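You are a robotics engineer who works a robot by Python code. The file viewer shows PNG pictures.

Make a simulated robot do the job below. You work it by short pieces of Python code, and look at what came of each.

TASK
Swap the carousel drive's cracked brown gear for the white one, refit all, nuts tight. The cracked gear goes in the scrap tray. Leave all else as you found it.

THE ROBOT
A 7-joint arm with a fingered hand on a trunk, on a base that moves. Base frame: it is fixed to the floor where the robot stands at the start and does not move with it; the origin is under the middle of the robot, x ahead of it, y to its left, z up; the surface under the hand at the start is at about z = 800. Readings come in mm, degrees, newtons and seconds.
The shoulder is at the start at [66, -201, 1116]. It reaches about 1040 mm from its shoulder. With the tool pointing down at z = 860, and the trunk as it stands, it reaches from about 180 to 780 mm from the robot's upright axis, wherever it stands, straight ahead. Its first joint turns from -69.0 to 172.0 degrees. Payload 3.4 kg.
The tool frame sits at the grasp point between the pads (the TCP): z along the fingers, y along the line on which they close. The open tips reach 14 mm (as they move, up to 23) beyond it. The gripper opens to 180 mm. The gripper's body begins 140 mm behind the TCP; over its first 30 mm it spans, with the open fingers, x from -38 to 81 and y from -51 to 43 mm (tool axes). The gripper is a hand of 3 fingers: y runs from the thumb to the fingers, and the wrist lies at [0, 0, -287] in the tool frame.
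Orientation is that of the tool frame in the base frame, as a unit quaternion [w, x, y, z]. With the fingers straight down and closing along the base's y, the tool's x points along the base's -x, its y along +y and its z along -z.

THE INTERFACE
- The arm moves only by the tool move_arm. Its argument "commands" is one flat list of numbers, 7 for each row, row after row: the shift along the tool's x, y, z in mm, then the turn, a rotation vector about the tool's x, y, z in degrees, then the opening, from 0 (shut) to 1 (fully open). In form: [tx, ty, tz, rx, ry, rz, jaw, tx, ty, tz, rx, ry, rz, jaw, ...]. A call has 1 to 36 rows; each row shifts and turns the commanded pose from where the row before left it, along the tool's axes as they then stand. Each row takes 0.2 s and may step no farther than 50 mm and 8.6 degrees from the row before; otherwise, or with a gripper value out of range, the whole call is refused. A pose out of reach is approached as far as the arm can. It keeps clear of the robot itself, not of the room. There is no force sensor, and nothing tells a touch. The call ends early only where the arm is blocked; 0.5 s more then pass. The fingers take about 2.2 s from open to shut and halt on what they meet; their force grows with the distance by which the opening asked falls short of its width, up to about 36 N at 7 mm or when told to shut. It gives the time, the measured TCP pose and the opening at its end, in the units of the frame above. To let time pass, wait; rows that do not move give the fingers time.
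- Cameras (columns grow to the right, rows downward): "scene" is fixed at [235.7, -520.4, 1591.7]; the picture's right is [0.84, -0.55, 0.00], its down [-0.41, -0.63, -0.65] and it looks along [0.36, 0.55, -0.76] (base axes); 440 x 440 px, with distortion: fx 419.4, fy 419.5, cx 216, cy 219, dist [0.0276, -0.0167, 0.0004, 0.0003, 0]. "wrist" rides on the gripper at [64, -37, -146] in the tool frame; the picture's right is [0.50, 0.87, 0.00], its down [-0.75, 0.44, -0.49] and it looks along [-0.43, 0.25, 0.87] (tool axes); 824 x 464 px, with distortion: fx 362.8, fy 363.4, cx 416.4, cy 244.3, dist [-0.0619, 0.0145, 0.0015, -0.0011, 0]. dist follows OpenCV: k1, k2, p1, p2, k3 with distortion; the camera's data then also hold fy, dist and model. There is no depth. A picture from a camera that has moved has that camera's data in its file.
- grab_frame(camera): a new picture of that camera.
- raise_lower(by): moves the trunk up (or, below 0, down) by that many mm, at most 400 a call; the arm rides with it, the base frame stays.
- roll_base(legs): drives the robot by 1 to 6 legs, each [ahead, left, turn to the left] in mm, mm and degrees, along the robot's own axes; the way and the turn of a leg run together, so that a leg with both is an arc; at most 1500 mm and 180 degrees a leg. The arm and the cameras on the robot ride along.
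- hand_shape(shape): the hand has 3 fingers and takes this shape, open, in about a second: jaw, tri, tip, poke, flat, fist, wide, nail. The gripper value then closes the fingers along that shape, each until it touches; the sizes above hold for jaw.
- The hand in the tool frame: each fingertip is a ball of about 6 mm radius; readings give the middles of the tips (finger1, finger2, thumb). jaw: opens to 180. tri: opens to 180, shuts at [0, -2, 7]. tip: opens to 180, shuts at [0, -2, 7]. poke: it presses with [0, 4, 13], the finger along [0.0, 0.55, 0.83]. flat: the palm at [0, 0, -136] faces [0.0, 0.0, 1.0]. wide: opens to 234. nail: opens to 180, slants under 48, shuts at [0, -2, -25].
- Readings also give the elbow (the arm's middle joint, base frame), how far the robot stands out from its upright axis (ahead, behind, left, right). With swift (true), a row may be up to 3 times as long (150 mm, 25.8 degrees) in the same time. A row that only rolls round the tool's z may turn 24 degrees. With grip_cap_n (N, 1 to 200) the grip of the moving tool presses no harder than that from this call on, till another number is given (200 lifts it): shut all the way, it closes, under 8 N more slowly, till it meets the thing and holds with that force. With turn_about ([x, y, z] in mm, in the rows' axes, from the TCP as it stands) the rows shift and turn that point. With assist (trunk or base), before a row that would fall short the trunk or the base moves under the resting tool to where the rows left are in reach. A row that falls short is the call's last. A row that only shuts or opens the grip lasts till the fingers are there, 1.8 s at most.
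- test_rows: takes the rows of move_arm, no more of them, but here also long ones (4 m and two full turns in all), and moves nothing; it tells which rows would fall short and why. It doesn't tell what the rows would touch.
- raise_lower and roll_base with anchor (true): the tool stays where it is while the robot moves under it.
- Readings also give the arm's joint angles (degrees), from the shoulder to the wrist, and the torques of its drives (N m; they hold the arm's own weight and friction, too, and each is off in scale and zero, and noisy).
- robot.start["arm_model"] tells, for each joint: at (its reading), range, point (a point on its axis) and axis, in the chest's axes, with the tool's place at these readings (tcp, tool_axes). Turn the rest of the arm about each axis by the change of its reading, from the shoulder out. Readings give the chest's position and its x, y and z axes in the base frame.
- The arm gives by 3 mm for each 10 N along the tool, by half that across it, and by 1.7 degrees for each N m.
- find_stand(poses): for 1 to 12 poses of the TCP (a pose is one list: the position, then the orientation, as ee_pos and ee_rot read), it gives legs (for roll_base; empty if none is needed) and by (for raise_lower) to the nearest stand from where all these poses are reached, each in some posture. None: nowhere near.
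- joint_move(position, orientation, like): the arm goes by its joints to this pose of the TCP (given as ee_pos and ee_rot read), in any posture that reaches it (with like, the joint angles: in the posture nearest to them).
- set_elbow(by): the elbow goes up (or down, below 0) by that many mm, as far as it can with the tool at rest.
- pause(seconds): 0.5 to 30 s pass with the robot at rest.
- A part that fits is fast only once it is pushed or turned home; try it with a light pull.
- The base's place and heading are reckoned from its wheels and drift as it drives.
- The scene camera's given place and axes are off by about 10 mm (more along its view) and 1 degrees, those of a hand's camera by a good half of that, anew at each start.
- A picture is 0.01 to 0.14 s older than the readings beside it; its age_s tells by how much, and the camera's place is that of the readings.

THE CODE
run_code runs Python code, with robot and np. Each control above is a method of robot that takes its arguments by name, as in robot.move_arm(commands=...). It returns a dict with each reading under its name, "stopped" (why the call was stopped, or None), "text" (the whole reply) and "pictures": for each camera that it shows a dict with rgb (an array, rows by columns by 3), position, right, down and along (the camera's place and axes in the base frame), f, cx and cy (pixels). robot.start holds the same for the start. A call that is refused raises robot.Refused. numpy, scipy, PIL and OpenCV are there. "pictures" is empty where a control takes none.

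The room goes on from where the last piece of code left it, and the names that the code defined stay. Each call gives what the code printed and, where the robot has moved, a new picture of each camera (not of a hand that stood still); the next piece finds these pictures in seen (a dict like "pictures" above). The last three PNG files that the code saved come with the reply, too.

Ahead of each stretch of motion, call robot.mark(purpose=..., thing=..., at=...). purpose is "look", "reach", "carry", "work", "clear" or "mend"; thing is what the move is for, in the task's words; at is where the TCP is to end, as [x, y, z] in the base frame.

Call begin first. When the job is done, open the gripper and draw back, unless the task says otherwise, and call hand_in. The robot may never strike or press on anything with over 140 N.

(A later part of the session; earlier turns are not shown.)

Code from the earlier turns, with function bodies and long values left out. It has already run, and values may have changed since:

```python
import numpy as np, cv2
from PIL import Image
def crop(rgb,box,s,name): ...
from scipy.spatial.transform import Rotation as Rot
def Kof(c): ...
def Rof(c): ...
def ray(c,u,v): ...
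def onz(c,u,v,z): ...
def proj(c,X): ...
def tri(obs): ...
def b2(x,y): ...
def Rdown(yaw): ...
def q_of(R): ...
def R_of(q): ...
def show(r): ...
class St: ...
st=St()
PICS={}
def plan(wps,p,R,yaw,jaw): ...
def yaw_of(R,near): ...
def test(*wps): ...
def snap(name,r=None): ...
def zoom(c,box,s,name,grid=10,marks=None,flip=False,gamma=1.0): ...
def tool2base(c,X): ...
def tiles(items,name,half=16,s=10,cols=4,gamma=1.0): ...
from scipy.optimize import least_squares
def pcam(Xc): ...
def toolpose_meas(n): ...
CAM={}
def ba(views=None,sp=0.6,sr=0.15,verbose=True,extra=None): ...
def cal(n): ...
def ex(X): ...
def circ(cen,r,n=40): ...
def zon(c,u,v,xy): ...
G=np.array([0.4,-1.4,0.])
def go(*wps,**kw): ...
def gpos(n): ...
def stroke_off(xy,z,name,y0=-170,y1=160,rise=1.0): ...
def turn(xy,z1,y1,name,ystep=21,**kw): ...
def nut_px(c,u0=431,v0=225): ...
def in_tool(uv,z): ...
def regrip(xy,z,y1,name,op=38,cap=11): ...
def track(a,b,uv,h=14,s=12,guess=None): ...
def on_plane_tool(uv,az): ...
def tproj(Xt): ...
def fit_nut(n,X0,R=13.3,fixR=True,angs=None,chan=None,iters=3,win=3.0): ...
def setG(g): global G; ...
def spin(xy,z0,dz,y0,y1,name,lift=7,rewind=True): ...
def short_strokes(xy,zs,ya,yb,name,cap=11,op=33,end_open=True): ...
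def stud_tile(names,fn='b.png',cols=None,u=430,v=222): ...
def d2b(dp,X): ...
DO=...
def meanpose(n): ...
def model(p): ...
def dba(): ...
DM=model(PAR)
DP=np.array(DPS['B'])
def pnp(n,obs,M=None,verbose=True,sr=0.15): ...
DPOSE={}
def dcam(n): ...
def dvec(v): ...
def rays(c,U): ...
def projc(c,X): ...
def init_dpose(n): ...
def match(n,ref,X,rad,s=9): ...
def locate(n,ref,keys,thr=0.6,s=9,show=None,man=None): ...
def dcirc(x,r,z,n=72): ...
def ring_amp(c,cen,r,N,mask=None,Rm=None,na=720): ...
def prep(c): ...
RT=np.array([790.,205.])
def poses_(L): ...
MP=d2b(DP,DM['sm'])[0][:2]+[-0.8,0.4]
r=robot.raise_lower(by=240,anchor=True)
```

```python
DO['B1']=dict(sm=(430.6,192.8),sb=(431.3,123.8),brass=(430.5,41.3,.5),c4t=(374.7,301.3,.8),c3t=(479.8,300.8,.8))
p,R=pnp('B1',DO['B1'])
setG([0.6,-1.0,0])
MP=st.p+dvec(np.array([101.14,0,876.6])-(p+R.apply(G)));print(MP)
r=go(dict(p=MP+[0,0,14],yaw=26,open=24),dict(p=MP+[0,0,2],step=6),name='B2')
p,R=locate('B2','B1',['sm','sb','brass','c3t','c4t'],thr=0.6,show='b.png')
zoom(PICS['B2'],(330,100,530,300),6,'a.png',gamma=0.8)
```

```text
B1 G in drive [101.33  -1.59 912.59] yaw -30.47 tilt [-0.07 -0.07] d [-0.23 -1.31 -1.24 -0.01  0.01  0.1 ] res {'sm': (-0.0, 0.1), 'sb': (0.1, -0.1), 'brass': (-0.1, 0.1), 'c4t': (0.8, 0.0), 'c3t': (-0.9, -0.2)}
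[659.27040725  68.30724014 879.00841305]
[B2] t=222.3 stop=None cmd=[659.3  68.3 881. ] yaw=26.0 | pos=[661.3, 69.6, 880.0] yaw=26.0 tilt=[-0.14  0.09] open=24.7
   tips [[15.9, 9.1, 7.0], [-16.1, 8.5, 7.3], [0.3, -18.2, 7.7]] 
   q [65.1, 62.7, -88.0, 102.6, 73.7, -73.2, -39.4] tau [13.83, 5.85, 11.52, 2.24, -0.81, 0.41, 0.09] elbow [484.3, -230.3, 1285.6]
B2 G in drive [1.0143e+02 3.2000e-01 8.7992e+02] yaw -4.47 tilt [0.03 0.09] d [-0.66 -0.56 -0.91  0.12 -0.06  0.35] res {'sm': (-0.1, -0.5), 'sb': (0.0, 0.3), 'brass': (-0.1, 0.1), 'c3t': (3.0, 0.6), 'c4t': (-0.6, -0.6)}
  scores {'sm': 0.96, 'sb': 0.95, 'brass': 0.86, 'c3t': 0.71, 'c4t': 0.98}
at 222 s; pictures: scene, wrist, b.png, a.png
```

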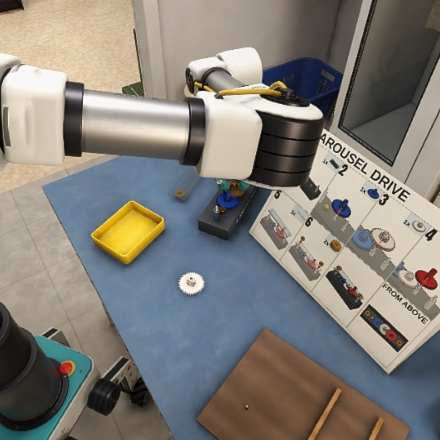

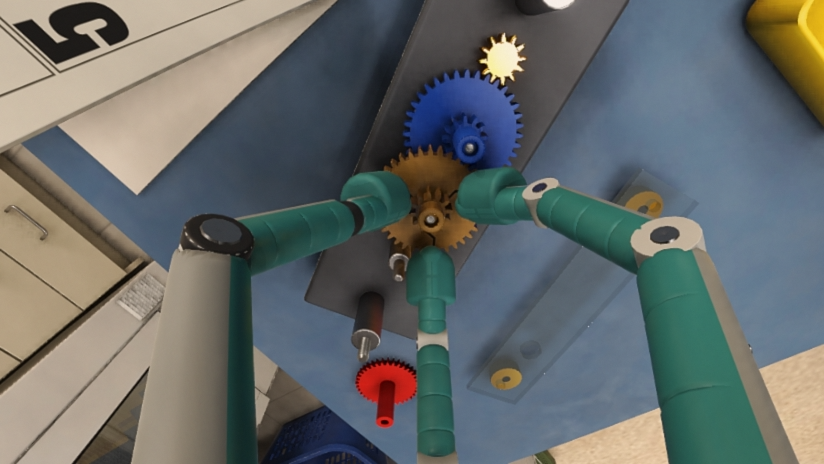

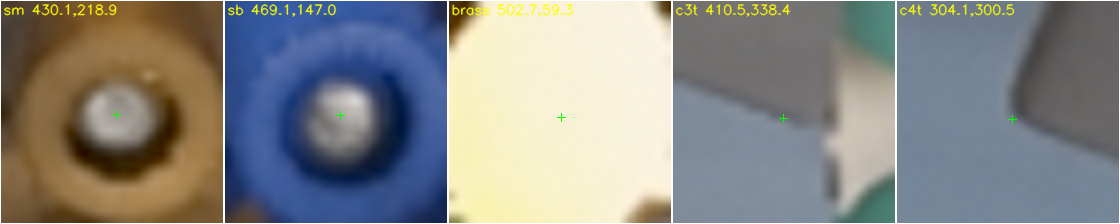

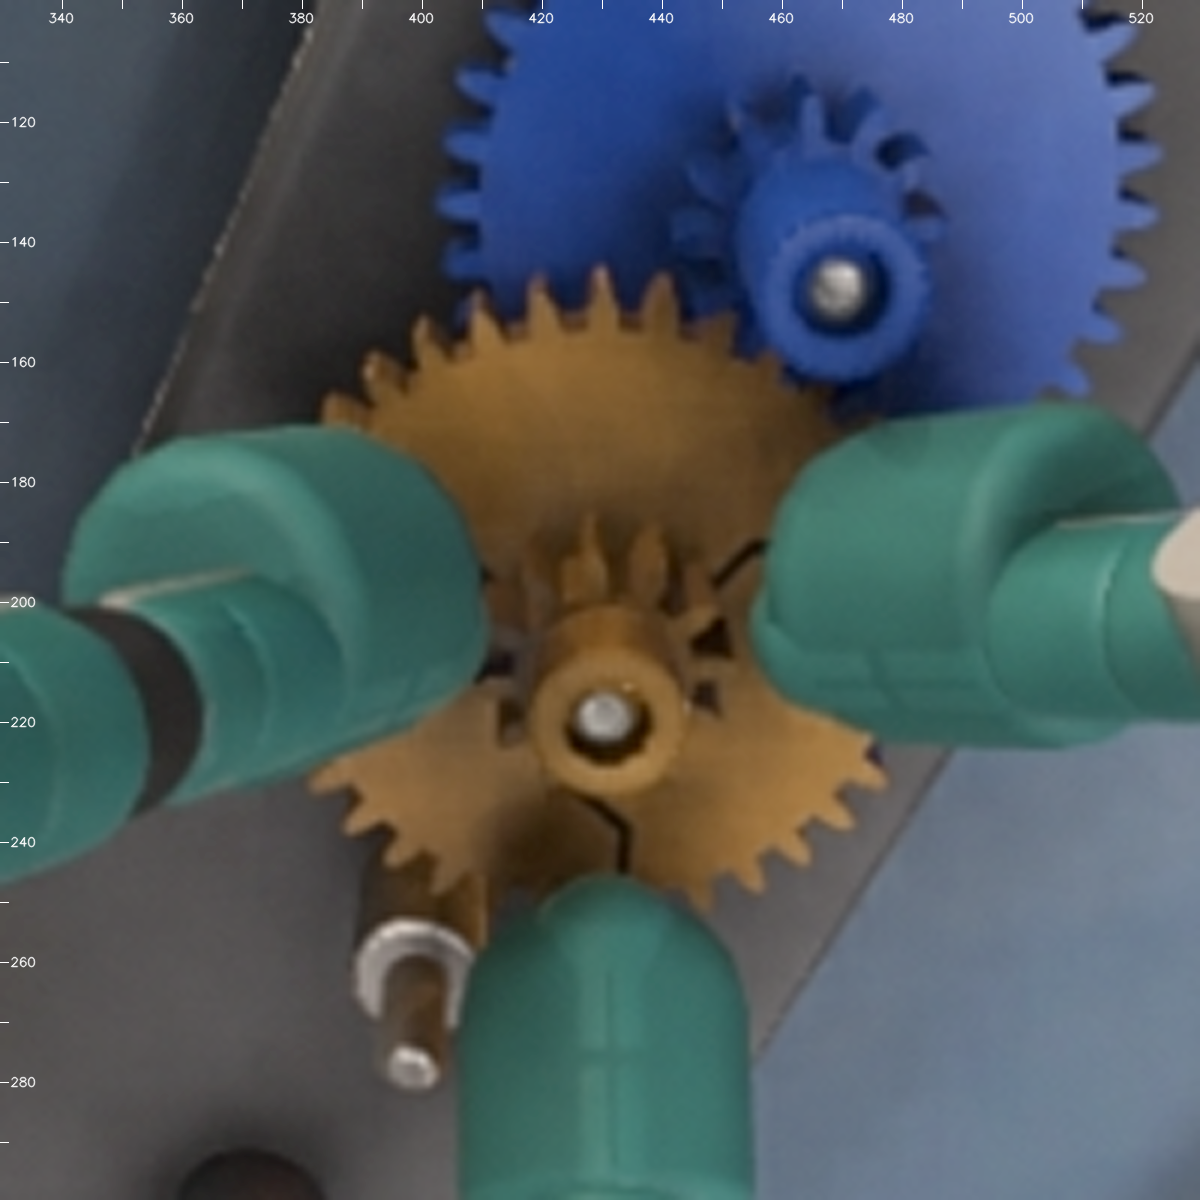

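```python
MP=st.p+dvec(np.array([101.14,0,876.5])-(p+R.apply(G)));print(MP)
r=go(dict(p=MP,open=21),dict(open=0),dict(n=3),name='B3',grip_cap_n=8)
p,R=locate('B3','B2',['sm','sb','brass','c4t'],thr=0.6)
zoom(PICS['B3'],(330,100,530,300),6,'a.png',gamma=0.8)
```

```text
[659.18953099  67.88108764 877.58700854]
[B3] t=224.1 stop=None cmd=[659.2  67.9 877.6] yaw=26.0 | pos=[661.0, 69.0, 877.7] yaw=26.0 tilt=[-0.11 -0.03] open=11.3
   tips [[9.5, 5.2, 7.3], [-8.9, 5.9, 7.3], [-0.8, -11.0, 6.9]] 
   q [64.8, 62.7, -88.1, 102.4, 73.5, -72.9, -39.5] tau [13.2, 6.76, 11.07, 2.33, -0.82, 0.44, 0.12] elbow [481.8, -229.0, 1280.9]
B3 G in drive [ 1.0063e+02 -3.1000e-01  8.7645e+02] yaw -4.49 tilt [-0.01  0.13] d [-1.16 -0.89 -1.2   0.08  0.08  0.33] res {'sm': (-0.3, 0.0), 'sb': (-0.1, -0.0), 'brass': (0.2, 0.0), 'c4t': (0.2, -0.0)}
  scores {'sm': 0.91, 'sb': 0.96, 'brass': 0.99, 'c4t': 0.99}
at 224 s; pictures: scene, wrist, a.png
```

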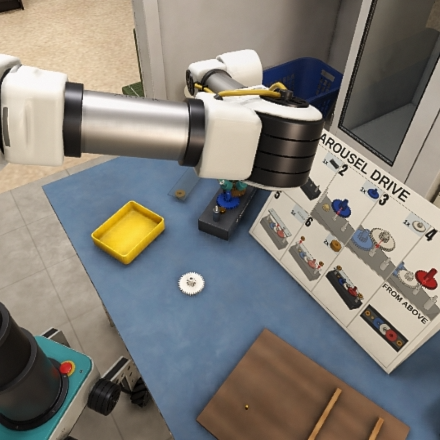

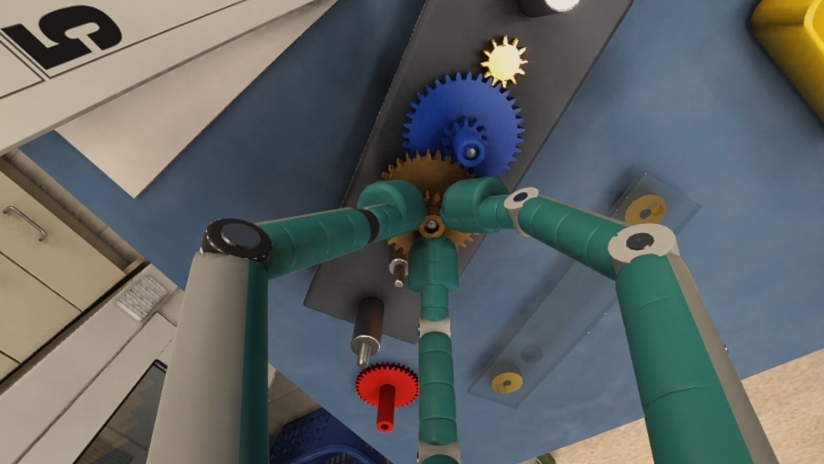

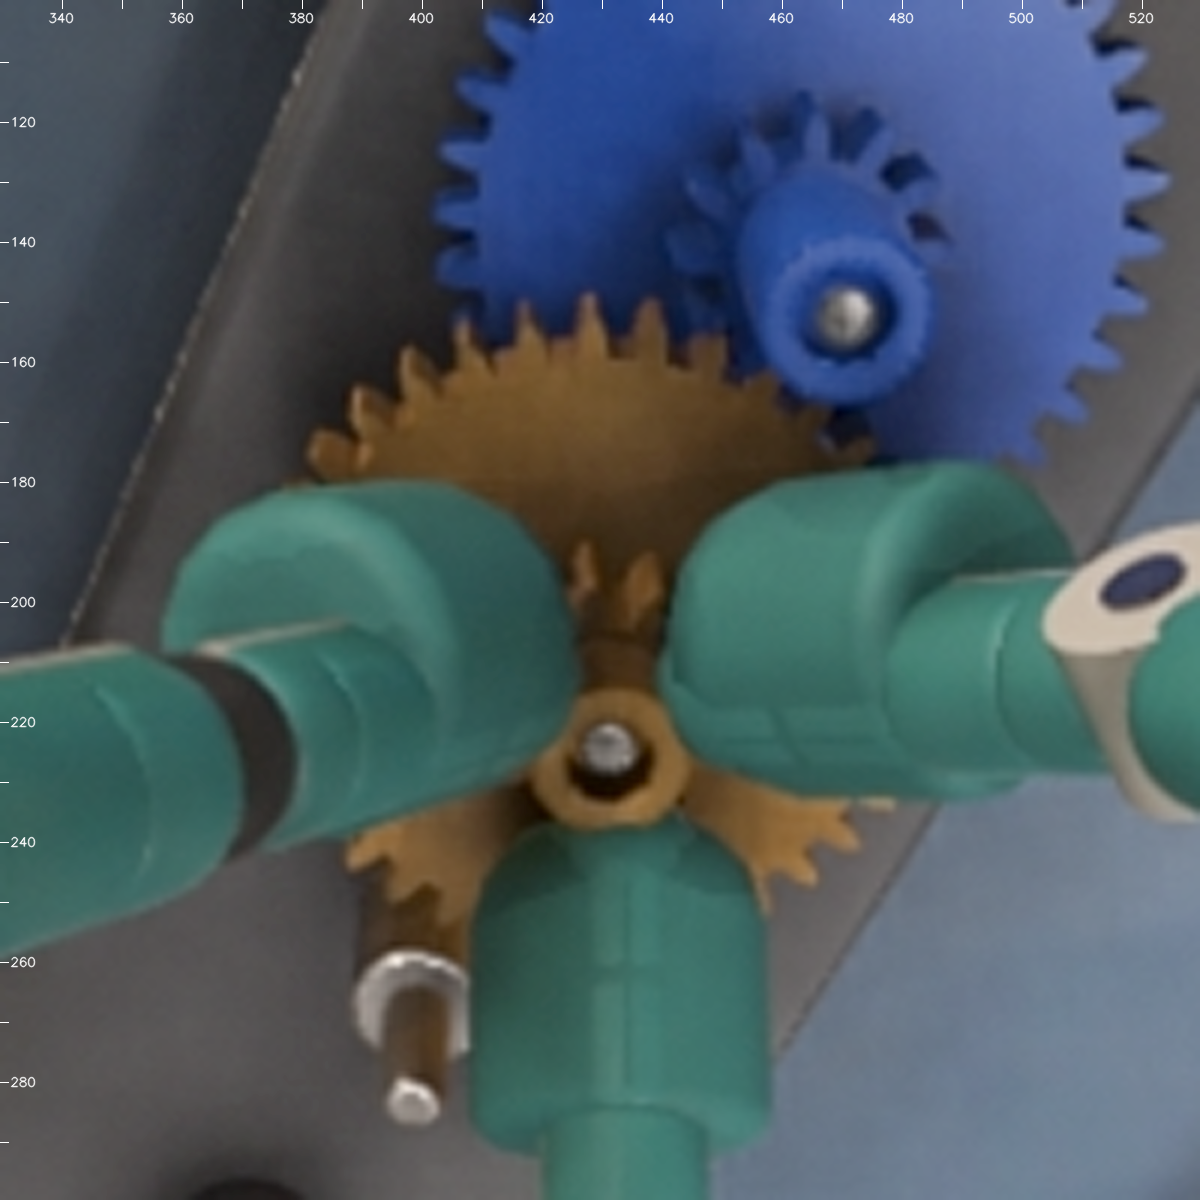

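```python
TP=np.array([408.,113.])
robot.mark(purpose='carry',thing='cracked brown gear',at=[*TP,832])
r=go(dict(p=MP+[0,0,18],step=4.5),dict(p=MP+[0,0,38],step=10),name='B4')
p,R=locate('B4','B2',['sb','brass','c4t'],thr=0.6)
tiles([(n,PICS[n],430,205) for n in ['B3','B4']],'b.png',half=80,s=4,cols=2,gamma=0.7)
test(dict(p=[600,100,920],yaw=20),dict(p=[450,115,885],yaw=5),dict(p=[*TP,865],yaw=0),dict(p=[*TP,832]),dict(p=[*TP,865]),dict(p=[435,-20,865]),dict(p=[440,-87,850]),dict(p=[440,-87,826]),dict(p=[440,-87,850]),dict(p=[500,-20,900]))
```

```text
[B4] t=225.9 stop=None cmd=[659.2  67.9 915.6] yaw=26.0 | pos=[660.6, 68.8, 915.4] yaw=26.0 tilt=[-0.11 -0.03] open=11.0
   tips [[8.3, 5.6, 7.4], [-8.9, 5.9, 7.3], [0.1, -9.9, 5.4]] 
   q [67.5, 64.3, -86.9, 105.2, 75.5, -76.3, -39.2] tau [14.55, 5.66, 11.87, 1.97, -0.76, 0.2, 0.14] elbow [479.6, -236.7, 1301.8]
B4 G in drive [ 1.0028e+02 -2.6000e-01  9.1442e+02] yaw -4.46 tilt [-0.13  0.08] d [-0.53 -0.81 -1.27  0.01  0.01  0.31] res {'sb': (-0.0, -0.0), 'brass': (0.0, 0.0), 'c4t': (0.0, -0.0)}
  scores {'sb': 0.96, 'brass': 0.99, 'c4t': 0.98}
21 every row is in reach
fingertips at the last pose, as now bent (base frame): [[494.0, -14.0, 892.0], [511.0, -14.0, 892.0], [502.0, -30.0, 893.0]]
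at 226 s; pictures: scene, wrist, b.png
```

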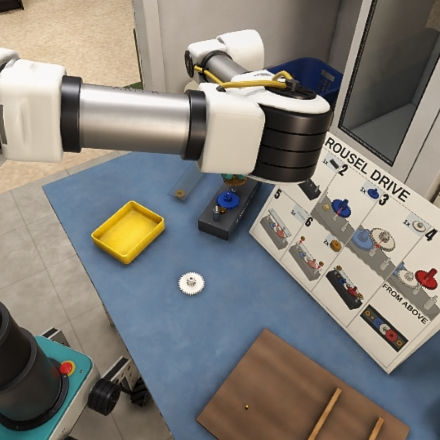

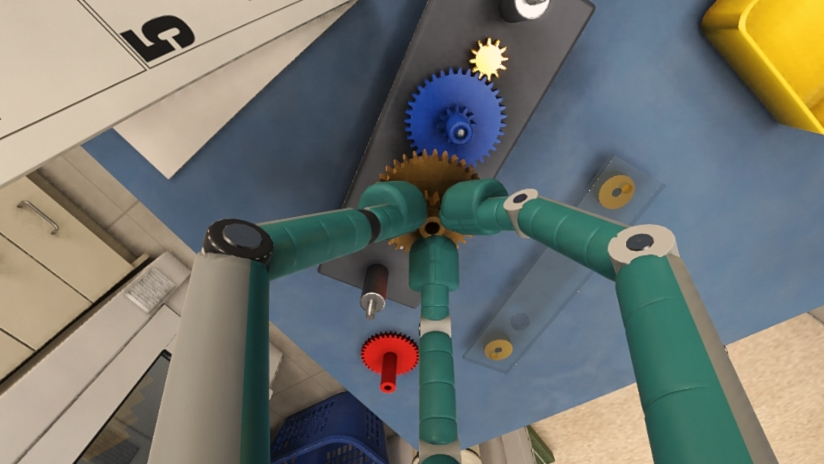

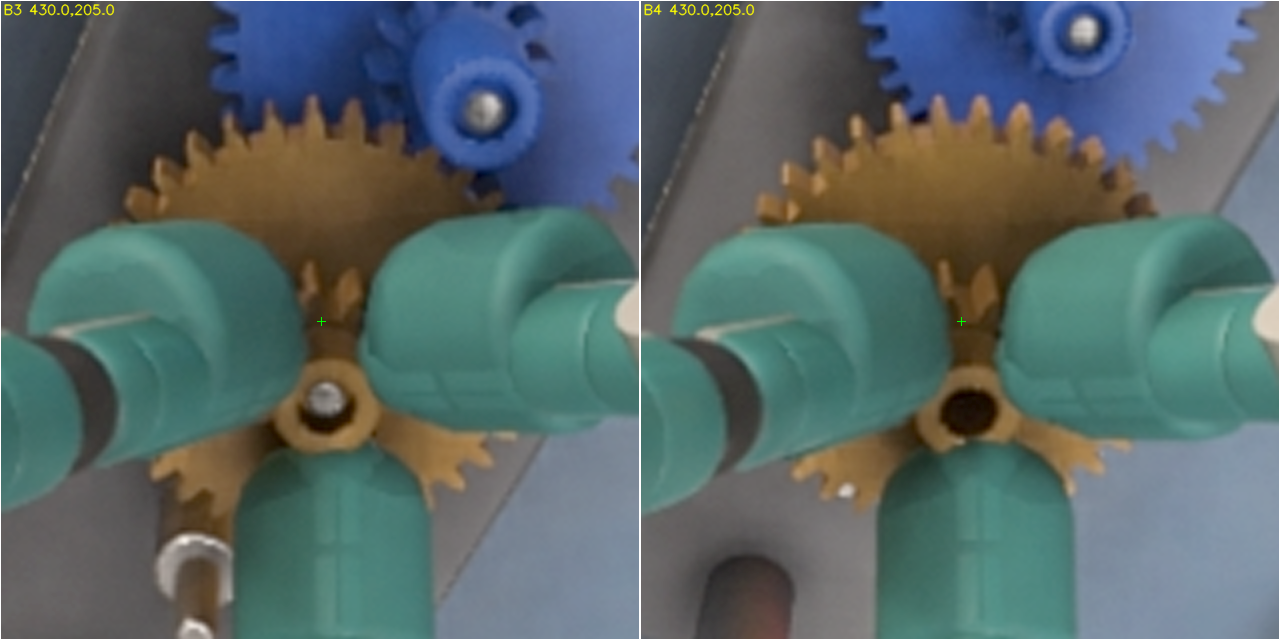

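```python
r=go(dict(p=[605,100,920],yaw=22,step=32),dict(p=[480,114,900],yaw=20),dict(p=[425,113,880],step=30),dict(p=[*TP,860],step=15),name='T0')
c=cal('T0');print(track('B4','T0',(432,227),h=8,s=5))
```

```text
[T0] t=228.5 stop=None cmd=[408. 113. 860.] yaw=20.0 | pos=[408.2, 113.2, 860.3] yaw=20.1 tilt=[0.11 0.02] open=11.2
   tips [[8.3, 5.6, 7.4], [-8.2, 6.1, 6.9], [0.1, -9.9, 5.4]] 
   q [52.9, 60.6, -95.2, 135.8, 49.5, -78.5, 4.8] tau [9.4, 6.46, 8.59, 5.56, -0.94, 0.4, 0.17] elbow [466.9, -235.1, 1239.8]
(array([432. , 226.5]), 0.959250807762146)
at 228 s; pictures: scene, wrist
```

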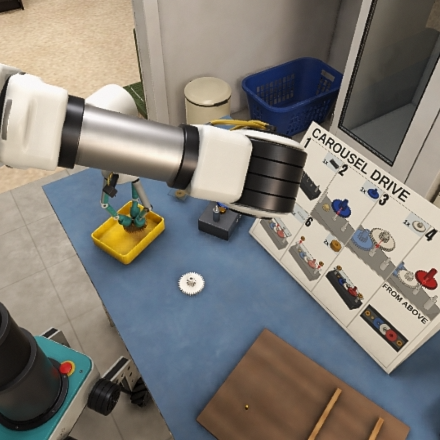

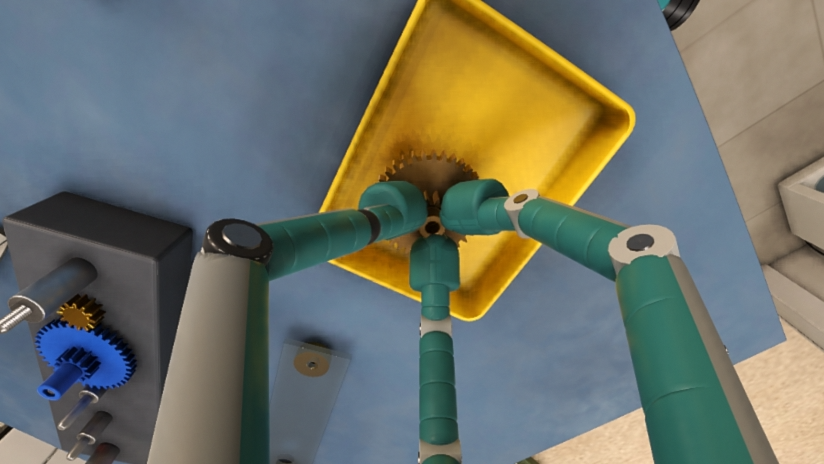

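```python
print([onz(c,*uv,826).round() for uv in [(320,210),(420,0),(635,115),(472,320),(335,264)]])
TP=TP+[-3,3]
r=go(dict(p=[*TP,838],step=12),dict(p=[*TP,831],step=3.5),name='T1')
print(track('T0','T1',(432,227),h=8,s=5),track('T0','T1',(428,154),h=8,s=5))
robot.mark(purpose='clear',thing='cracked brown gear',at=[*TP,868])
r=go(dict(open=26),dict(),name='T2')
print(track('T1','T2',(432,227),h=6,s=8))
WP=np.array([440.,-87.])
robot.mark(purpose='reach',thing='white gear',at=[*WP,850])
r=go(dict(p=[*TP,866],step=18),dict(p=[425,20,874],yaw=23),dict(p=[438,-70,868],yaw=26,open=28),dict(p=[*WP,850],step=14),name='W0')
Image.fromarray(PICS['T2']['rgb']).save('a.png')
```

```text
[array([456.,  79., 826.]), array([355.,  40., 826.]), array([304., 141., 826.]), array([438., 194., 826.]), array([474., 108., 826.])]
[T1] t=229.8 stop=None cmd=[405. 116. 831.] yaw=20.0 | pos=[405.0, 117.6, 832.1] yaw=19.9 tilt=[0.23 0.04] open=11.3
   tips [[8.3, 5.6, 7.4], [-7.3, 5.6, 6.0], [0.4, -11.3, 6.8]] 
   q [52.1, 58.7, -97.9, 132.6, 46.8, -75.8, 5.3] tau [8.85, 6.92, 7.9, 5.12, -0.65, 0.42, 0.08] elbow [465.3, -224.4, 1230.4]
(array([430.75, 224.5 ]), 0.8827498555183411) (array([424.75, 149.  ]), 0.5868034362792969)
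[T2] t=231.2 stop=None cmd=[405. 116. 831.] yaw=20.0 | pos=[406.4, 117.4, 830.6] yaw=19.9 tilt=[0.11 0.02] open=25.9
   tips [[16.6, 8.4, 8.4], [-16.2, 10.1, 6.9], [0.4, -19.4, 6.3]] 
   q [52.0, 58.6, -97.9, 132.4, 46.8, -75.8, 5.3] tau [9.91, 6.65, 8.65, 6.04, -0.78, 0.34, 0.14] elbow [464.8, -227.0, 1228.6]
(array([433.  , 228.75]), 0.8025292158126831)
[W0] t=233.8 stop=None cmd=[440. -87. 850.] yaw=26.0 | pos=[441.6, -86.4, 851.1] yaw=26.3 tilt=[ 0.14 -0.09] open=27.3
   tips [[17.8, 9.8, 8.0], [-16.8, 9.8, 7.1], [0.3, -18.9, 7.0]] 
   q [45.9, 90.8, -99.1, 138.0, 45.0, -57.2, -20.6] tau [3.04, 11.06, 7.03, 4.78, -0.74, 0.27, 0.09] elbow [372.5, -373.7, 1351.2]
at 234 s; pictures: scene, wrist, a.png
```

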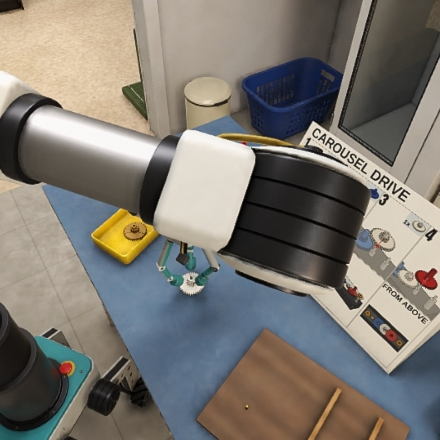

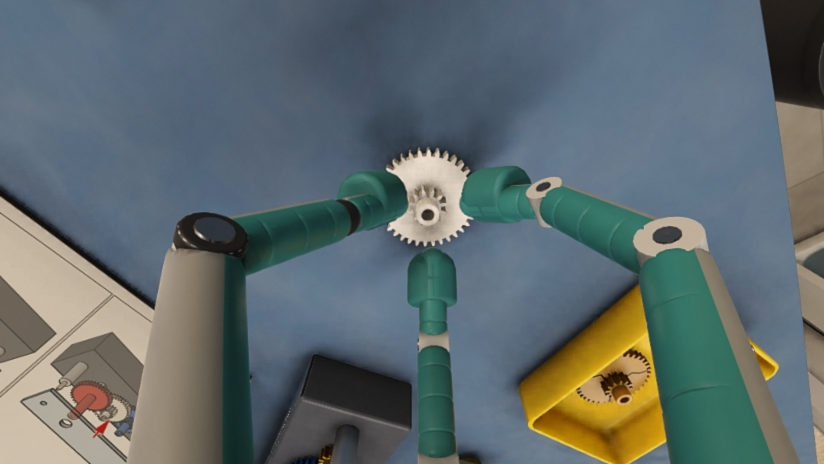

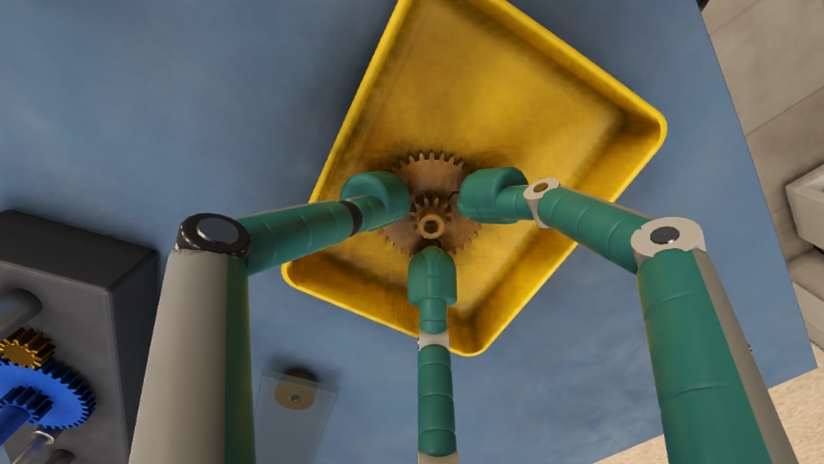

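```python
from scipy.special import erf
def tcam(n):
    c=dict(PICS[n]);M=CAM['R'].as_matrix();c.update(position=CAM['t'].copy(),right=M[:,0],down=M[:,1],along=M[:,2]);return c
def finger_mask(rgb,grow=2):
    f=rgb.astype(float);m=((f[...,1]>f[...,0]*1.18+3)&(f[...,1]>f[...,2]*0.97)).astype(np.uint8)
    m=cv2.morphologyEx(m,cv2.MORPH_OPEN,np.ones((3,3),np.uint8));return cv2.dilate(m,np.ones((2*grow+1,)*2,np.uint8))>0
SHAPE=dict(rr=25.3,rt=28.8,wr=1.45,wt=0.45)
def soft(d,s): return .5*(1+erf(d/(s*1.4142)))
def fit_gear(c,x0,chan,free=(0,1,2,5),N=36,shape=None,fit_shape=False,amask=None,band=(23.3,30.5),show=None,prior=None,sig=0.3,pmask=None):
    """x: cx,cy,cz (disc top), tiltx, tilty (deg), phase(deg) in the camera dict's frame"""
    sh=dict(shape or SHAPE);x0=np.array(x0,float);img=chan(c['rgb'].astype(float));fm=finger_mask(c['rgb'])
    u0=projc(c,x0[:3])[0];h=int(band[1]*1.25*363/np.linalg.norm(x0[:3]-c['position']))+4
    uu,vv=np.meshgrid(np.arange(max(0,int(u0[0])-h),min(824,int(u0[0])+h)),np.arange(max(0,int(u0[1])-h),min(464,int(u0[1])+h)));U=np.c_[uu.ravel(),vv.ravel()];D=rays(c,U)
    def loc(x,D):
        Rm=Rot.from_rotvec(np.radians([x[3],x[4],0]));nz=Rm.apply([0,0,1.]);t=((x[:3]-c['position'])@nz)/(D@nz)
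        L=Rm.inv().apply(c['position']+D*t[:,None]-x[:3]);return np.hypot(L[:,0],L[:,1]),np.degrees(np.arctan2(L[:,1],L[:,0]))
    def mod(x,D,sh):
        r_,a=loc(x,D);o=np.abs(np.radians(((a-x[5])+180/N)%(360/N)-180/N))*r_
        w=sh['wr']+(sh['wt']-sh['wr'])*(r_-sh['rr'])/(sh['rt']-sh['rr']);A=soft(sh['rr']-r_,sig);B=soft(w-o,sig)*soft(sh['rt']-r_,sig);return A+(1-A)*B,a
    x=x0.copy();free=list(free);sk=list(sh) if fit_shape else []
    for it in range(3):
        r_,a=loc(x,D);ok=(r_>band[0])&(r_<band[1])&~fm[U[:,1],U[:,0]]
        if amask is not None: ok&=amask(a%360)
        if pmask is not None: ok&=pmask(U)
        Dk=D[ok];I=img[U[ok,1],U[ok,0]];sec=((a[ok]%360)//20).astype(int);cnt=np.bincount(sec,minlength=18)
        def E(x,sh):
            m,_=mod(x,Dk,sh);mm=np.bincount(sec,m,18)/np.maximum(cnt,1);im=np.bincount(sec,I,18)/np.maximum(cnt,1);m0=m-mm[sec];i0=I-im[sec]
            sm_=np.sqrt(np.bincount(sec,m0*m0,18)/np.maximum(cnt,1))+.03;si=np.sqrt(np.bincount(sec,i0*i0,18)/np.maximum(cnt,1))+3
            return (m0/sm_[sec]-i0/si[sec])*(cnt[sec]>25)
        if it==0 and 5 in free:
            ph=np.arange(0,360/N,360/N/16);x[5]=ph[np.argmin([(E(np.r_[x[:5],p_],sh)**2).sum() for p_ in ph])]
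        def res(y):
            xx=x.copy();xx[free]=y[:len(free)];e=E(xx,{**sh,**dict(zip(sk,y[len(free):]))})
            return e if prior is None else np.r_[e,prior(xx)]
        s=least_squares(res,np.r_[x[free],[sh[k] for k in sk]],loss='soft_l1',f_scale=.7);x[free]=s.x[:len(free)];sh.update(zip(sk,s.x[len(free):]))
    x[5]%=360/N;rms=float(np.sqrt(np.mean(s.fun**2)))
    if show:
        a=np.radians(x[5]+np.arange(N)*360/N);Rm=Rot.from_rotvec(np.radians([x[3],x[4],0]))
        mk=np.r_[np.c_[sh['rt']*np.cos(a),sh['rt']*np.sin(a),0*a],np.c_[sh['rr']*np.cos(a+np.pi/N),sh['rr']*np.sin(a+np.pi/N),0*a]]
        zoom(c,(max(0,u0[0]-h),max(0,u0[1]-h),min(824,u0[0]+h),min(464,u0[1]+h)),min(12,int(1100/(2*h))),show,marks=projc(c,x[:3]+Rm.apply(mk)),gamma=.8)
    return (x.round(2),round(rms,2),{k:round(float(v),2) for k,v in sh.items()}) if fit_shape else (x.round(2),round(rms,2))
chB=lambda f:f[...,0]-0.6*f[...,2]
for n in ['B1','B2','B3','R1']:
    print(n,fit_gear(dcam(n),[101.14,0,856,0,0,0],chB,free=(0,1,5),fit_shape=True,show='a.png' if n=='B2' else None))
for n in ['R0','R1']:
    print(n,fit_gear(dcam(n),[137.5,0,863.7,0,0,0],lambda f:f[...,0]-f[...,1],free=(0,1,5),fit_shape=True))
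```

```text
B1 (array([1.0113e+02, 2.1000e-01, 8.5600e+02, 0.0000e+00, 0.0000e+00,
       5.8500e+00]), 0.33, {'rr': 25.62, 'rt': 28.42, 'wr': 1.35, 'wt': 0.66})
B2 (array([1.0103e+02, 1.9000e-01, 8.5600e+02, 0.0000e+00, 0.0000e+00,
       5.9500e+00]), 0.51, {'rr': 25.86, 'rt': 28.75, 'wr': 1.38, 'wt': 0.5})
B3 (array([ 1.0106e+02, -4.1000e-01,  8.5600e+02,  0.0000e+00,  0.0000e+00,
        7.4600e+00]), 0.42, {'rr': 26.17, 'rt': 28.53, 'wr': 1.38, 'wt': 0.71})
R1 (array([1.0093e+02, 6.5000e-01, 8.5600e+02, 0.0000e+00, 0.0000e+00,
       5.7400e+00]), 0.67, {'rr': 25.95, 'rt': 27.98, 'wr': 1.2, 'wt': 0.89})
R0 (array([1.3752e+02, 1.2000e-01, 8.6370e+02, 0.0000e+00, 0.0000e+00,
       4.1100e+00]), 0.28, {'rr': 25.97, 'rt': 28.4, 'wr': 1.35, 'wt': 0.92})
R1 (array([1.3749e+02, 1.3000e-01, 8.6370e+02, 0.0000e+00, 0.0000e+00,
       4.0700e+00]), 0.35, {'rr': 26.03, 'rt': 28.45, 'wr': 1.36, 'wt': 0.85})
at 234 s; pictures: a.png
```

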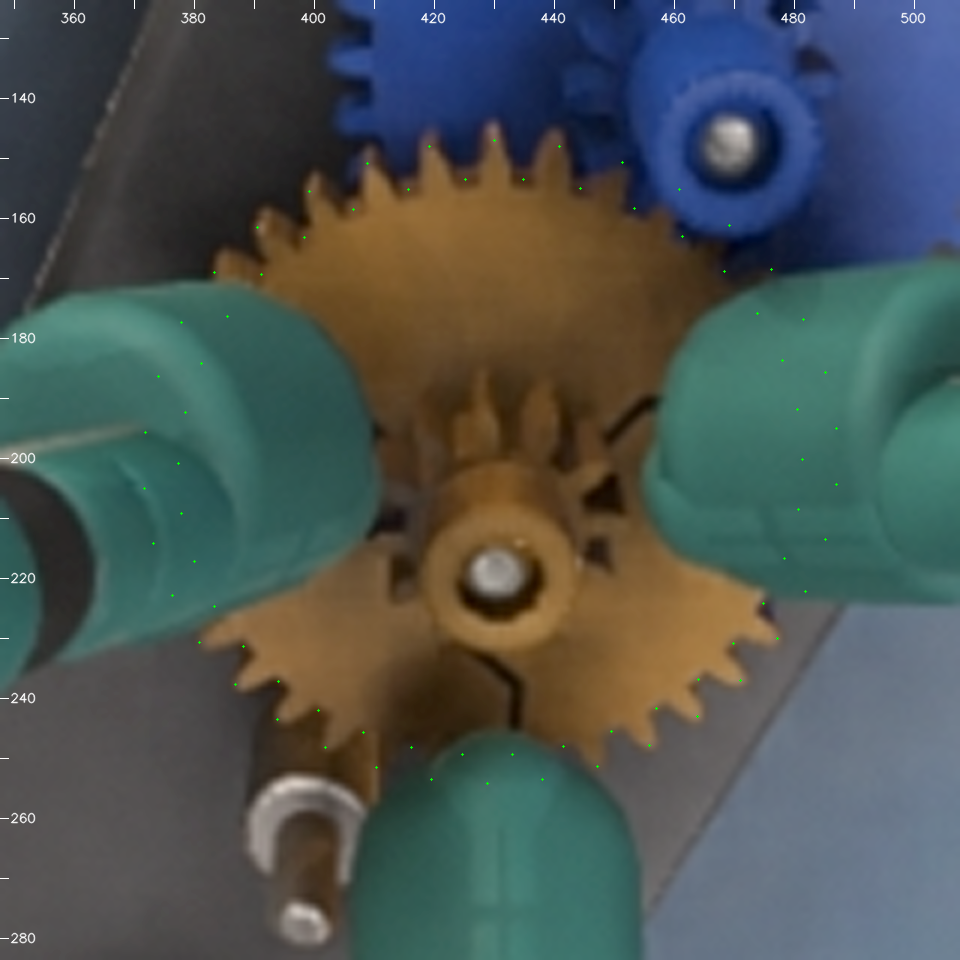

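```python
np.set_printoptions(suppress=True,precision=2,linewidth=160)
SHAPE=dict(rr=25.7,rt=28.55,wr=1.36,wt=0.65)
chW=lambda f:f[...,0]
c=tcam('W0');X=in_tool((428.5,199),44)
xw,e=fit_gear(c,[*X,0,0,0],chW,show='a.png');print(xw,e)
print('hub top z from bore px',zon(c,427.6,214.6,xw[:2]))
c=dcam('B2');print('brown hub top',zon(c,431,220.7,np.array([101.14,0])), 'red shaft top',zon(c,398.4,277.4,np.array([137.5,0])),'red shoulder',zon(c,398.7,262,np.array([137.5,0])))
chBl=lambda f:f[...,2]-0.6*f[...,0]
for n in ['B1','B2','B3','B4']:
    print(n,'blue',fit_gear(dcam(n),[64.75,0,848.3,0,0,0],chBl,free=(0,1,5),amask=lambda a:(a>60)&(a<300)))
zoom(PICS['B4'],(420,85,500,165),12,'b.png',gamma=.6)
```

```text
[-3.26  2.86 43.23  0.    0.    5.96] 0.56
hub top z from bore px (array([-4.47,  1.1 , 24.64]), np.float64(2.134253313052005))
brown hub top (array([100.96,   0.29, 874.45]), np.float64(0.34076544023812605)) red shaft top (array([137.36,   0.37, 871.85]), np.float64(0.40008565464642926)) red shoulder (array([137.5 ,  -0.01, 857.43]), np.float64(-0.008152957838136982))
B1 blue (array([ 64.74,   0.1 , 848.3 ,   0.  ,   0.  ,   4.84]), 0.25)
B2 blue (array([ 64.76,   0.06, 848.3 ,   0.  ,   0.  ,   4.96]), 0.21)
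B3 blue (array([ 64.64,  -0.58, 848.3 ,   0.  ,   0.  ,   3.3 ]), 0.22)
B4 blue (array([ 64.66,  -0.41, 848.3 ,   0.  ,   0.  ,   3.35]), 0.22)
at 234 s; pictures: a.png, b.png
```

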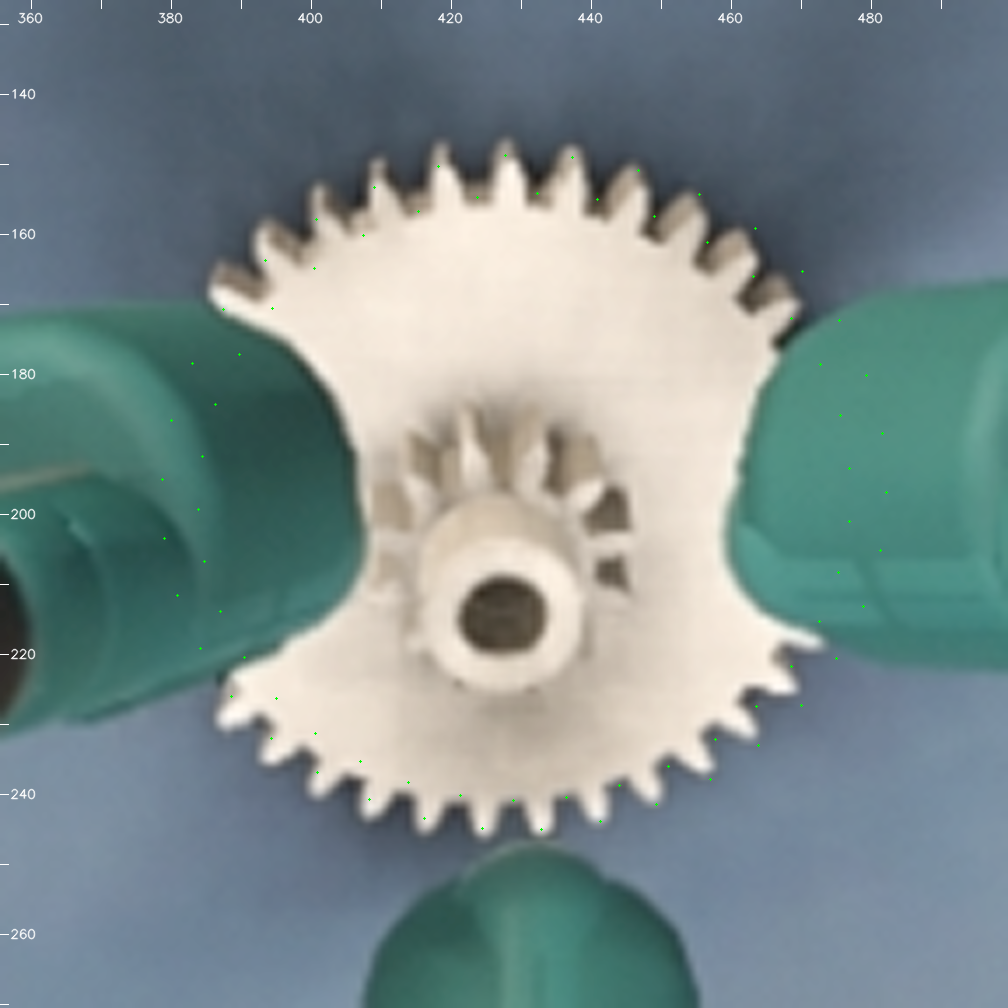

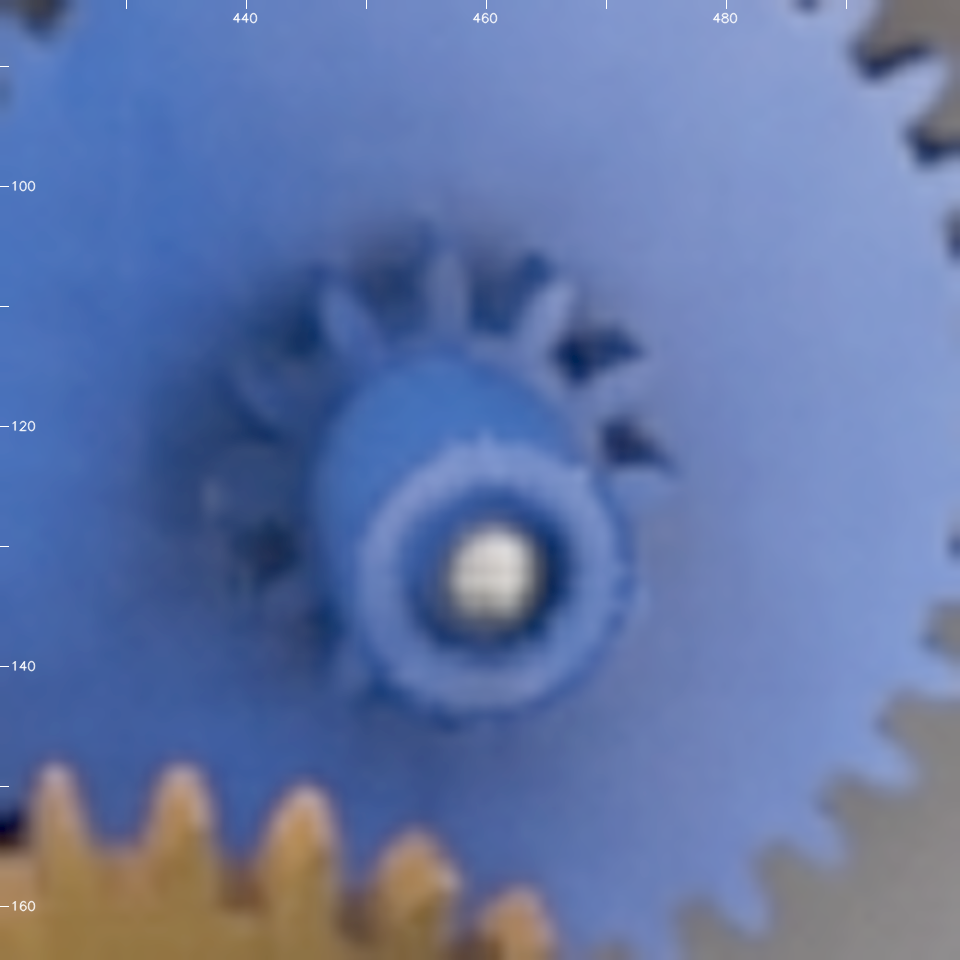

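```python
c=tcam('W0');X=in_tool((427.6,214.6),25)+[0,0,18.4]
xw,e=fit_gear(c,[*X,0,0,0],chW,show='a.png');print(xw,e)
print('hub top z from bore px',zon(c,427.6,214.6,xw[:2]))
c=tcam('B3');xb=c['position'];print('brown in tool B3',DPOSE['B3'][1].inv().apply(np.array([[101.1,-.3,874.4],[101.1,-.3,856]])-DPOSE['B3'][0]))
```

```text
[-4.77  1.08 43.19  0.    0.    1.16] 0.29
hub top z from bore px (array([-4.66,  1.24, 25.14]), np.float64(-0.1883111380999961))
brown in tool B3 [[ 0.12 -0.95  2.05]
 [ 0.08 -0.95 20.45]]
at 234 s; pictures: a.png
```

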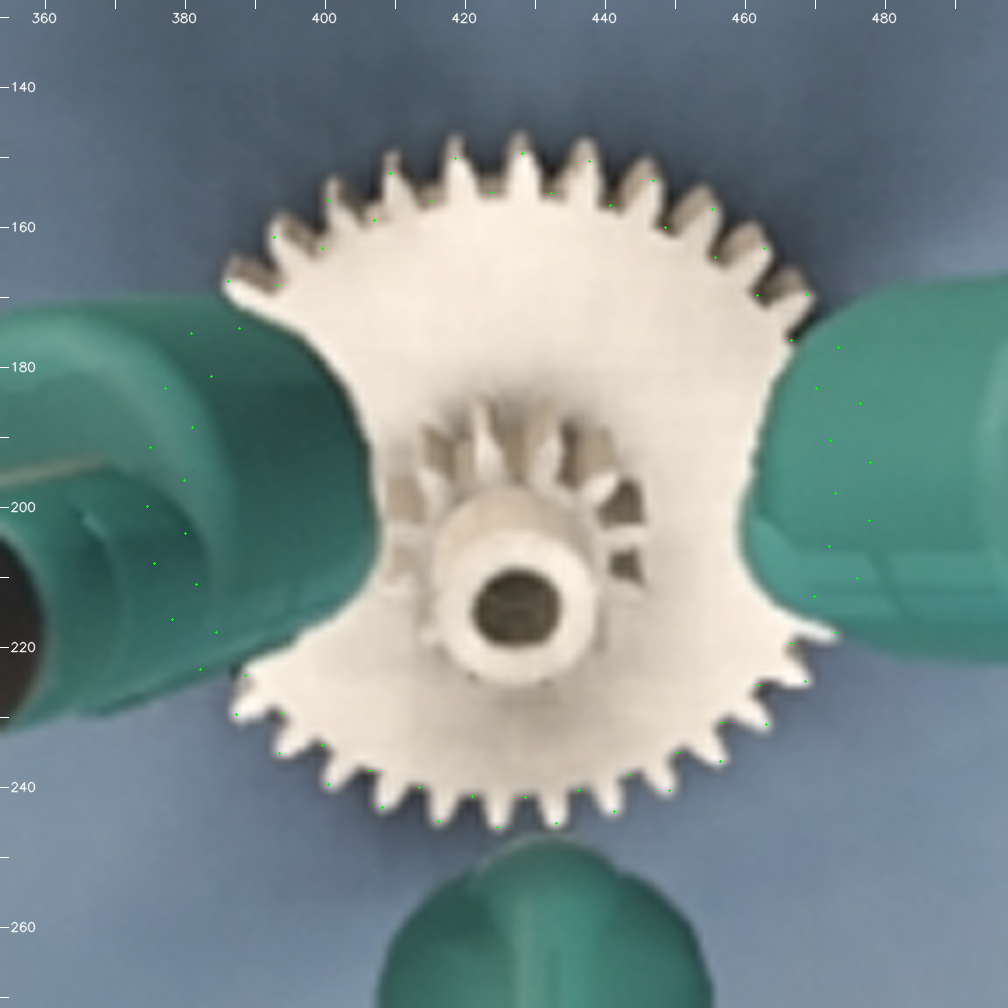

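```python
setG([0.1,-0.7,0])
WG=st.p+st.R.apply([-4.8,1.85,22.8]);print(WG)
r=go(dict(p=WG+[0,0,10],open=24,step=8),dict(p=WG,step=5),name='W1')
c=tcam('W1');xw,e=fit_gear(c,[0.1,-0.7,20.4,0,0,0],chW,show='a.png');print(xw,e)
```

```text
[443.82 -82.74 827.2 ]
[W1] t=235.1 stop=None cmd=[443.8 -82.7 827.2] yaw=26.0 | pos=[445.8, -82.6, 827.0] yaw=26.5 tilt=[ 0.03 -0.11] open=24.9
   tips [[15.9, 9.1, 6.4], [-15.5, 8.8, 7.2], [1.0, -18.0, 6.9]] 
   q [44.5, 87.8, -99.7, 134.6, 43.2, -55.8, -19.6] tau [3.29, 11.22, 7.04, 4.55, -0.8, 0.32, 0.17] elbow [385.2, -366.6, 1337.2]
[-1.03 -0.29 22.63  0.    0.    6.4 ] 0.66
at 235 s; pictures: scene, wrist, a.png
```

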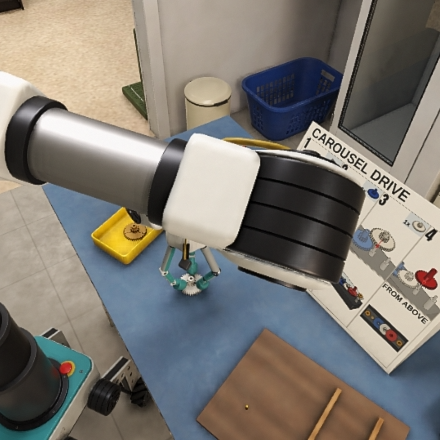

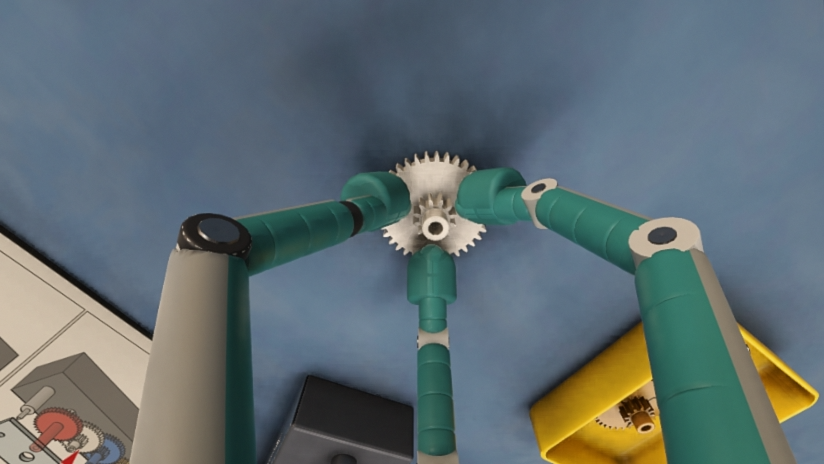

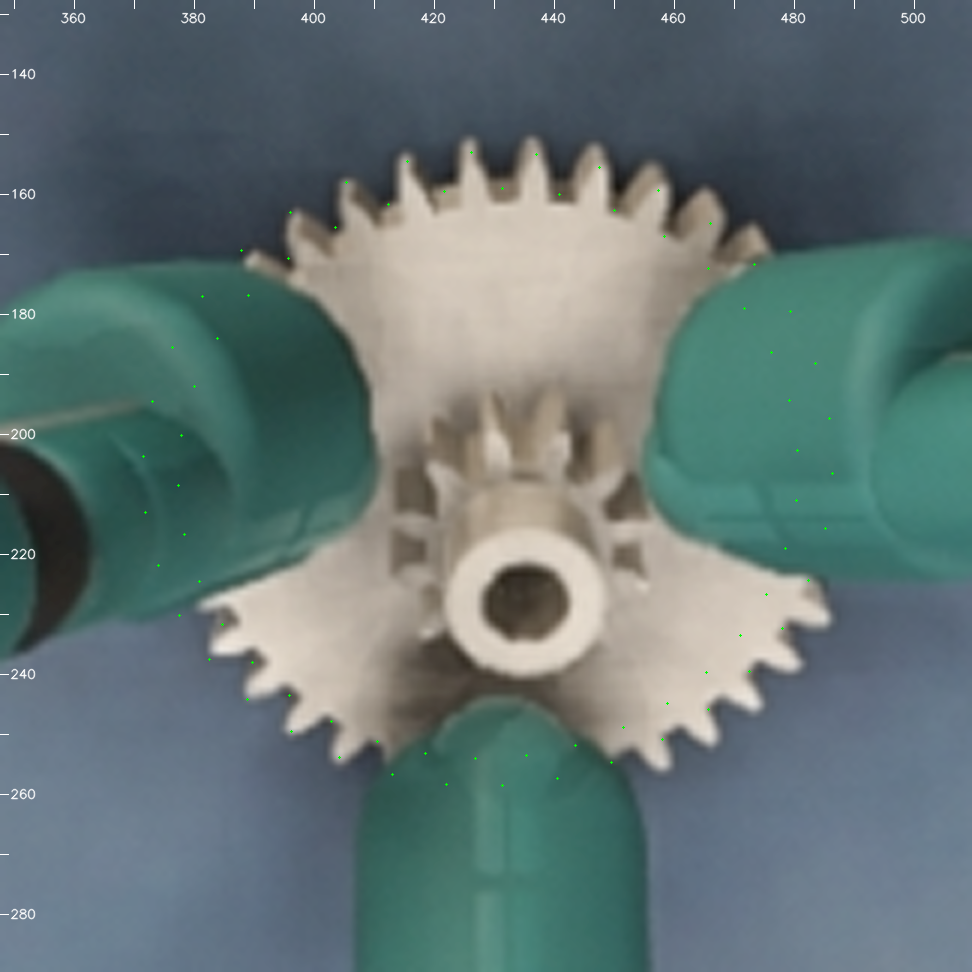

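```python
def bore_px(n,u0,v0,chan=lambda f:f[...,0],h=12,thr=0.5):
    im=PICS[n]['rgb'][int(v0)-h:int(v0)+h+1,int(u0)-h:int(u0)+h+1].astype(np.float32);s=cv2.resize(chan(im),None,fx=6,fy=6,interpolation=cv2.INTER_CUBIC)
    lo,hi=np.percentile(s,5),np.percentile(s,80);m=(s<lo+thr*(hi-lo)).astype(np.uint8);nl,lab,stt,cen=cv2.connectedComponentsWithStats(m)
    k=min(range(1,nl),key=lambda i:np.hypot(*(cen[i]-s.shape[0]/2))+(1000 if stt[i,4]<1500 else 0))
    cn=max(cv2.findContours((lab==k).astype(np.uint8),cv2.RETR_EXTERNAL,cv2.CHAIN_APPROX_NONE)[0],key=len);(x,y),ax,an=cv2.fitEllipse(cn)
    return np.array([int(u0)-h+(x+.5)/6-.5,int(v0)-h+(y+.5)/6-.5]),np.array(ax)/6
def fit_multi(c,X,chan,offs=(-1.2,0,1.2),**kw):
    show=kw.pop('show',None);best=None
    for dx in offs:
        for dy in offs:
            o=fit_gear(c,[X[0]+dx,X[1]+dy,X[2],0,0,0],chan,**kw)
            if best is None or o[1]<best[1]: best=o
    if show: fit_gear(c,best[0],chan,show=show,**kw)
    return best
uv,ax=bore_px('W1',435,228);print(uv,ax)
xw,e=fit_multi(c,in_tool(uv,2)+[0,0,18.4],chW);print(xw,e,zon(c,*uv,xw[:2]))
WG=st.p+st.R.apply([xw[0]-G[0],xw[1]-G[1],np.clip(xw[2]-20.4,-1,1.5)]);print(WG)
r=go(dict(p=WG,open=21),dict(open=0),dict(n=4),name='W2',grip_cap_n=8)
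uv,ax=bore_px('W2',432,227);c=tcam('W2');xw,e=fit_multi(c,in_tool(uv,2)+[0,0,18.4],chW,show='a.png');print(uv,xw,e,zon(c,*uv,xw[:2]))
```

```text
[435.01 227.82] [12.77 14.4 ]
[ 0.66  1.11 18.96  0.    0.    1.55] 0.37 (array([0.64, 1.08, 1.21]), np.float64(0.0367665609093978))
[442.52 -81.36 828.2 ]
[W2] t=236.9 stop=None cmd=[442.5 -81.4 828.2] yaw=26.0 | pos=[444.6, -80.9, 827.6] yaw=26.5 tilt=[ 0.16 -0.2 ] open=9.8
   tips [[8.6, 3.8, 7.2], [-9.1, 4.7, 7.2], [0.0, -11.9, 6.9]] 
   q [44.5, 87.9, -99.7, 134.9, 43.1, -55.9, -19.4] tau [2.88, 11.83, 6.41, 4.64, -0.46, 0.33, 0.14] elbow [385.2, -366.6, 1337.2]
[427.46 223.94] [ 0.46 -2.15 19.14  0.    0.    2.73] 0.44 (array([ 0.19, -2.54,  2.19]), np.float64(0.47441431691454145))
at 237 s; pictures: scene, wrist, a.png
```

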